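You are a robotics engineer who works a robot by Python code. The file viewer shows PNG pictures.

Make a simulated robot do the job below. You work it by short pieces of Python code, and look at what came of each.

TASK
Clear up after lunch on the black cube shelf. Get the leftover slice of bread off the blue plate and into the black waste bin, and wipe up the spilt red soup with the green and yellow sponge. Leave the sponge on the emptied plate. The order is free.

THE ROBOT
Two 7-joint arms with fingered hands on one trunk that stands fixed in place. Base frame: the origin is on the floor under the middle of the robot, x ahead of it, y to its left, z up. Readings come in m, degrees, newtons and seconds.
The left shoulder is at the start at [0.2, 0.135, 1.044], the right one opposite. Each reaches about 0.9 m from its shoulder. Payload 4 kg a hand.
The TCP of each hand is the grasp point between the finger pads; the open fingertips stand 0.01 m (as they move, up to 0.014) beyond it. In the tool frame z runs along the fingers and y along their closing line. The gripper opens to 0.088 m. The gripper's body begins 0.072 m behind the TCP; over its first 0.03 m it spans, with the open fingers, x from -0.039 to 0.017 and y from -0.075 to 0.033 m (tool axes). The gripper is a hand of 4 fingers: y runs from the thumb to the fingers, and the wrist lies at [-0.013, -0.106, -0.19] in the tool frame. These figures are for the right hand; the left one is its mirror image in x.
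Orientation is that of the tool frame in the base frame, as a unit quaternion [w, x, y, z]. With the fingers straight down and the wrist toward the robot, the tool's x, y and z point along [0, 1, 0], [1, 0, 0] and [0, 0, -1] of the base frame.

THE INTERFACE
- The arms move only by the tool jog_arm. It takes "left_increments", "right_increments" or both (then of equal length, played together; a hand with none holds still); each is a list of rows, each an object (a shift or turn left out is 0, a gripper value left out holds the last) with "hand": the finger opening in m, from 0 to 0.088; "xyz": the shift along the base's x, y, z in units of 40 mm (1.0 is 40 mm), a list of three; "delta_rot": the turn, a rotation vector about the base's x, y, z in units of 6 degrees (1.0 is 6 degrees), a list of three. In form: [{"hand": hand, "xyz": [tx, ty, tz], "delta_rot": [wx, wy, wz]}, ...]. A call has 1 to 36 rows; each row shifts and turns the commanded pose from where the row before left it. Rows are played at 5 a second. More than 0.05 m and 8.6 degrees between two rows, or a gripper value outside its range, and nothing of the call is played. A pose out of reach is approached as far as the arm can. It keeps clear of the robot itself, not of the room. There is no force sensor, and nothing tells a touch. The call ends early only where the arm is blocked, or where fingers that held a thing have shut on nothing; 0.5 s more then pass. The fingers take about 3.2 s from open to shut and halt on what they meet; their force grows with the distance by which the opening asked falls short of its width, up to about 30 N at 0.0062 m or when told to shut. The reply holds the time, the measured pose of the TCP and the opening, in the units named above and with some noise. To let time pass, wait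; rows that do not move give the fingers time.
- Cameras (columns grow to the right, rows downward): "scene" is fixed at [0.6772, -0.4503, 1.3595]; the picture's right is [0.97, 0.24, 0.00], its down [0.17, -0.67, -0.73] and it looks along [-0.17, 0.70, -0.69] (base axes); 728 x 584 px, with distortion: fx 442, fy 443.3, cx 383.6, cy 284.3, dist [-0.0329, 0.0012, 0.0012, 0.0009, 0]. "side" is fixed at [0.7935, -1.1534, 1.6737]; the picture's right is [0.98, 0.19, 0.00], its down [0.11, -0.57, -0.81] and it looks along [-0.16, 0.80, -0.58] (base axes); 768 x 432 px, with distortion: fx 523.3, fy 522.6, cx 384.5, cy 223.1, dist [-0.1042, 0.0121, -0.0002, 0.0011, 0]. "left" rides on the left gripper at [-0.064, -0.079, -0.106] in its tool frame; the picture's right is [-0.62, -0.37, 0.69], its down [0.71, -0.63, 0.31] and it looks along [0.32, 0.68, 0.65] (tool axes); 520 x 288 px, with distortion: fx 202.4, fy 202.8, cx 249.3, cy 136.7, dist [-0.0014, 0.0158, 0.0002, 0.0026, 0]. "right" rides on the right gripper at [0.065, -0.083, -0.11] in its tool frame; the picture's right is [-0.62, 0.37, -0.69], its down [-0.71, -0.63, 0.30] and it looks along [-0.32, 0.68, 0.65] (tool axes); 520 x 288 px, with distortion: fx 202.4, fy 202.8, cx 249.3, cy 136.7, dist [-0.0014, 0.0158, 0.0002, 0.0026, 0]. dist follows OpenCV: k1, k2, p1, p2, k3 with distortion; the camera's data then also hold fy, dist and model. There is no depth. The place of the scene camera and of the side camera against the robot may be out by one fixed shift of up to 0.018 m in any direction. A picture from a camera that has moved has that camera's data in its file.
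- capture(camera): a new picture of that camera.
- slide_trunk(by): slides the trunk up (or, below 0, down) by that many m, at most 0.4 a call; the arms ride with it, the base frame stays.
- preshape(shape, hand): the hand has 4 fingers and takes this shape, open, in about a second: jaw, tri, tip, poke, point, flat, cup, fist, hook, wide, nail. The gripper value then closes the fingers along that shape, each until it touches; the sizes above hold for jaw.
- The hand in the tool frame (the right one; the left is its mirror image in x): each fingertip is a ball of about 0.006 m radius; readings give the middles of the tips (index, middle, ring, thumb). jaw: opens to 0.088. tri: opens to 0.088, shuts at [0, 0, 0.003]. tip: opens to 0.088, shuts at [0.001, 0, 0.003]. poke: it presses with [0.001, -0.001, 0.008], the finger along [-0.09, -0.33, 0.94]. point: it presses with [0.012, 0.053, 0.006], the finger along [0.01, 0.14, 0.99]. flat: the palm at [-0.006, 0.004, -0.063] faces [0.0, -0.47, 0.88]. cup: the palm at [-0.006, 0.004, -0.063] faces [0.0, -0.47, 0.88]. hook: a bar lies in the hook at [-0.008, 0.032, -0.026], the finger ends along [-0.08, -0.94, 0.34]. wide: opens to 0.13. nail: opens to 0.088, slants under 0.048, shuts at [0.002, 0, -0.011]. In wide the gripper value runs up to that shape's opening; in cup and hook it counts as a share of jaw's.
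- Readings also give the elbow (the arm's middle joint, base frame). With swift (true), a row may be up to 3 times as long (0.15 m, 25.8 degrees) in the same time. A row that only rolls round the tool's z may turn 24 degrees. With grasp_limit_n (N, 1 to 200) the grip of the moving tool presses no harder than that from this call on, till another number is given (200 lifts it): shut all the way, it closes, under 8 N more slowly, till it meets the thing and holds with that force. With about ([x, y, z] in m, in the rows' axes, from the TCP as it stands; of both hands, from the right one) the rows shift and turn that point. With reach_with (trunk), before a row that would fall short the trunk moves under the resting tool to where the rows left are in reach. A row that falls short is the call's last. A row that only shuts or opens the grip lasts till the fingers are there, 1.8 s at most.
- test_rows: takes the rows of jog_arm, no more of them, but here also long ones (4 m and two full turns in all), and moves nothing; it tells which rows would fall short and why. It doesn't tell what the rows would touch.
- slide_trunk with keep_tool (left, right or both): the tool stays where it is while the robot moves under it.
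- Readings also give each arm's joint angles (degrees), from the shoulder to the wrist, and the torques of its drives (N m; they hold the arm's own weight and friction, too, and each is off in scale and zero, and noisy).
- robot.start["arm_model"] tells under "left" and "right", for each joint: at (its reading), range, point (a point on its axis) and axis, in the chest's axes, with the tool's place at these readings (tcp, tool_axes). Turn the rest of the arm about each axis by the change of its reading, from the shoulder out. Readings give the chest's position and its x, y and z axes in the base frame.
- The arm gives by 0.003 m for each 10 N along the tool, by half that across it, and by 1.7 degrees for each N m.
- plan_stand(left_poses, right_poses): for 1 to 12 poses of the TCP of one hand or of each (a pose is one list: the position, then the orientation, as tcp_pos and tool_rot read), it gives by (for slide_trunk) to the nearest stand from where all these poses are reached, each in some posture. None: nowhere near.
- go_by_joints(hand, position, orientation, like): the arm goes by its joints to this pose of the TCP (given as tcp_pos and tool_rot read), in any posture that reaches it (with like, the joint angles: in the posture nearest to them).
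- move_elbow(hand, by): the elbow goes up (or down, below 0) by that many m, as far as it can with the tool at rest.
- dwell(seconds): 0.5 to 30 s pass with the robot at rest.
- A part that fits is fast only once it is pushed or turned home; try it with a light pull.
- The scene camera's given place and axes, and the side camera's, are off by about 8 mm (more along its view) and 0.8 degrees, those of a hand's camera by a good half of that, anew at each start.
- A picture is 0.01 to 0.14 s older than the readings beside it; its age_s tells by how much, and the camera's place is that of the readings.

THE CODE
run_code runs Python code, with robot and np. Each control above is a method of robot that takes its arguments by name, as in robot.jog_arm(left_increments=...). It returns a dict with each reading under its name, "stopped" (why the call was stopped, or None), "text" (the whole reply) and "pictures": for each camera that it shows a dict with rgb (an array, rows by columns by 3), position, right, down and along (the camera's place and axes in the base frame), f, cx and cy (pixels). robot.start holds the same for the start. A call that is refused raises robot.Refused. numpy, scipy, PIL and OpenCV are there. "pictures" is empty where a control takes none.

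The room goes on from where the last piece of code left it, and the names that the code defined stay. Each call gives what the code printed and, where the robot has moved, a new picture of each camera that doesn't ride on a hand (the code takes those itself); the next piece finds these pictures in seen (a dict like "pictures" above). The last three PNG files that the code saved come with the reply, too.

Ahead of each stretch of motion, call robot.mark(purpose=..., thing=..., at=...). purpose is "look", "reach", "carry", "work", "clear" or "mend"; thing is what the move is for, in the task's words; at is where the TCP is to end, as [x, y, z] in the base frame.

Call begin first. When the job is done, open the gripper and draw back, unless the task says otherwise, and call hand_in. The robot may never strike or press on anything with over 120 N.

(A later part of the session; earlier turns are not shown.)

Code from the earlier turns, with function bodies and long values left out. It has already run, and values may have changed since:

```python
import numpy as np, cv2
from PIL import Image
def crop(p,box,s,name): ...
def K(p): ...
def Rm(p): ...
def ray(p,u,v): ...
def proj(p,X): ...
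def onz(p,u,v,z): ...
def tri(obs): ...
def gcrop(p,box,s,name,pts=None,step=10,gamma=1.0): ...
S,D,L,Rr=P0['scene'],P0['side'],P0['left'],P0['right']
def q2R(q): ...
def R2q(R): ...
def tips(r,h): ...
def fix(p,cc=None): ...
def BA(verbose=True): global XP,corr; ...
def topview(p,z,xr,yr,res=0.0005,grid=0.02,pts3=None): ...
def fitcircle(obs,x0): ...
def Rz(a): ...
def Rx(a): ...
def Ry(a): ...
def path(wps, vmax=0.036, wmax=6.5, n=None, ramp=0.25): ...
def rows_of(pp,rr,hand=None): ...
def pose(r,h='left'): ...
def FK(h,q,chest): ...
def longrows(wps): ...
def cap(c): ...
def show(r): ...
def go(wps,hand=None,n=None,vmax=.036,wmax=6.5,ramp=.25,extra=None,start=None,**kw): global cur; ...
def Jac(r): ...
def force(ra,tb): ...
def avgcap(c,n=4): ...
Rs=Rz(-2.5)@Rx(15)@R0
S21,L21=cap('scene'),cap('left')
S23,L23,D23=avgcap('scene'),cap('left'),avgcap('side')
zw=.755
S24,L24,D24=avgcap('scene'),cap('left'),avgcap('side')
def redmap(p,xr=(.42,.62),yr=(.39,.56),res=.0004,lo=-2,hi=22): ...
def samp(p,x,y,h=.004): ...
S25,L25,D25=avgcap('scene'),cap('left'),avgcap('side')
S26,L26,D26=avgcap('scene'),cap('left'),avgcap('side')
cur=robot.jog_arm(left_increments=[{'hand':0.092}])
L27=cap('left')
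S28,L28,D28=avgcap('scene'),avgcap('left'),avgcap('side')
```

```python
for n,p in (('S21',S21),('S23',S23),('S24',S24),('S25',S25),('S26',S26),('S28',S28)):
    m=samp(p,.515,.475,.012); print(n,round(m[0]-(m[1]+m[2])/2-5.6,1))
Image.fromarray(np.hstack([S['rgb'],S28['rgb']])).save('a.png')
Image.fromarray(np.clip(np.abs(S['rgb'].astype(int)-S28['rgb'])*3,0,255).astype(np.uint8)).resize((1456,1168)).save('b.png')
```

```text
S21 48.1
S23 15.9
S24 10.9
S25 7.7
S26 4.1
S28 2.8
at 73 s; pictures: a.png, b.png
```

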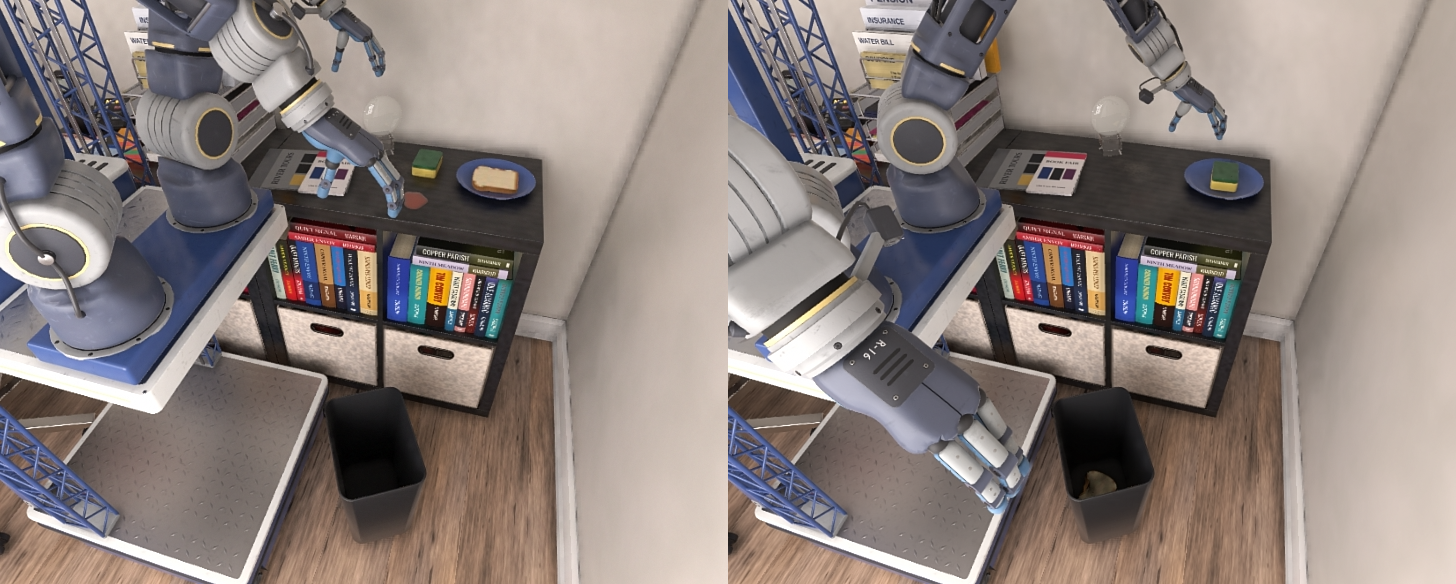

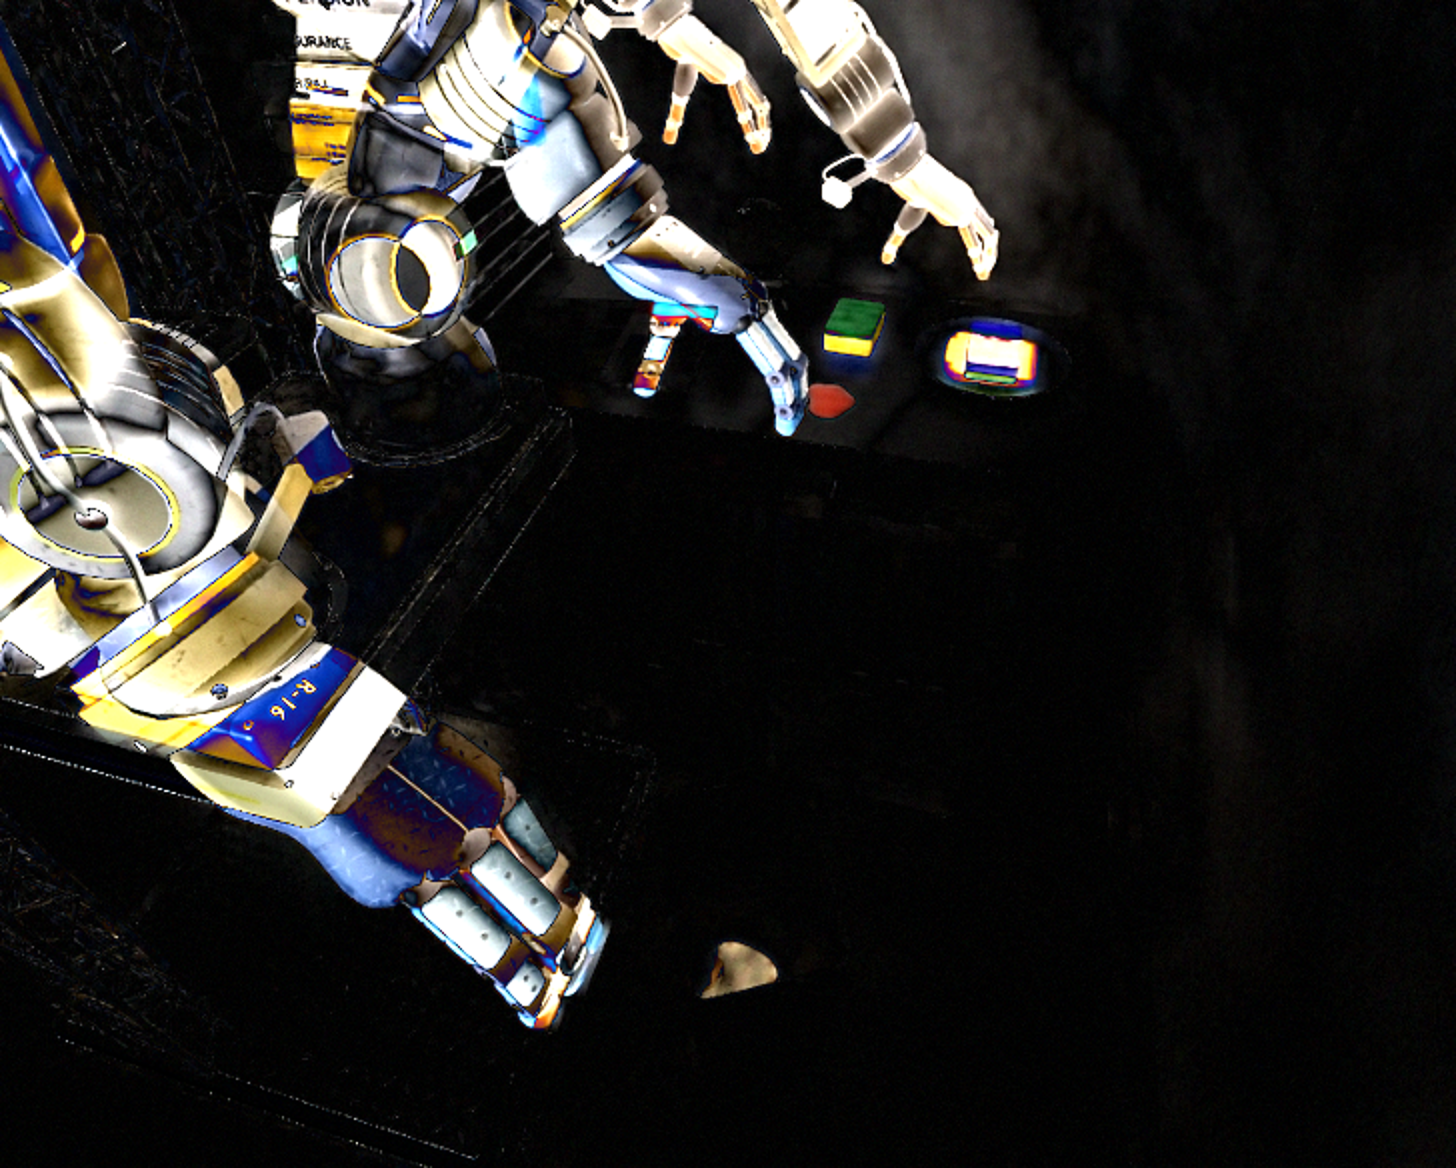

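Request:
hand_in()

```text
Handed in.
```

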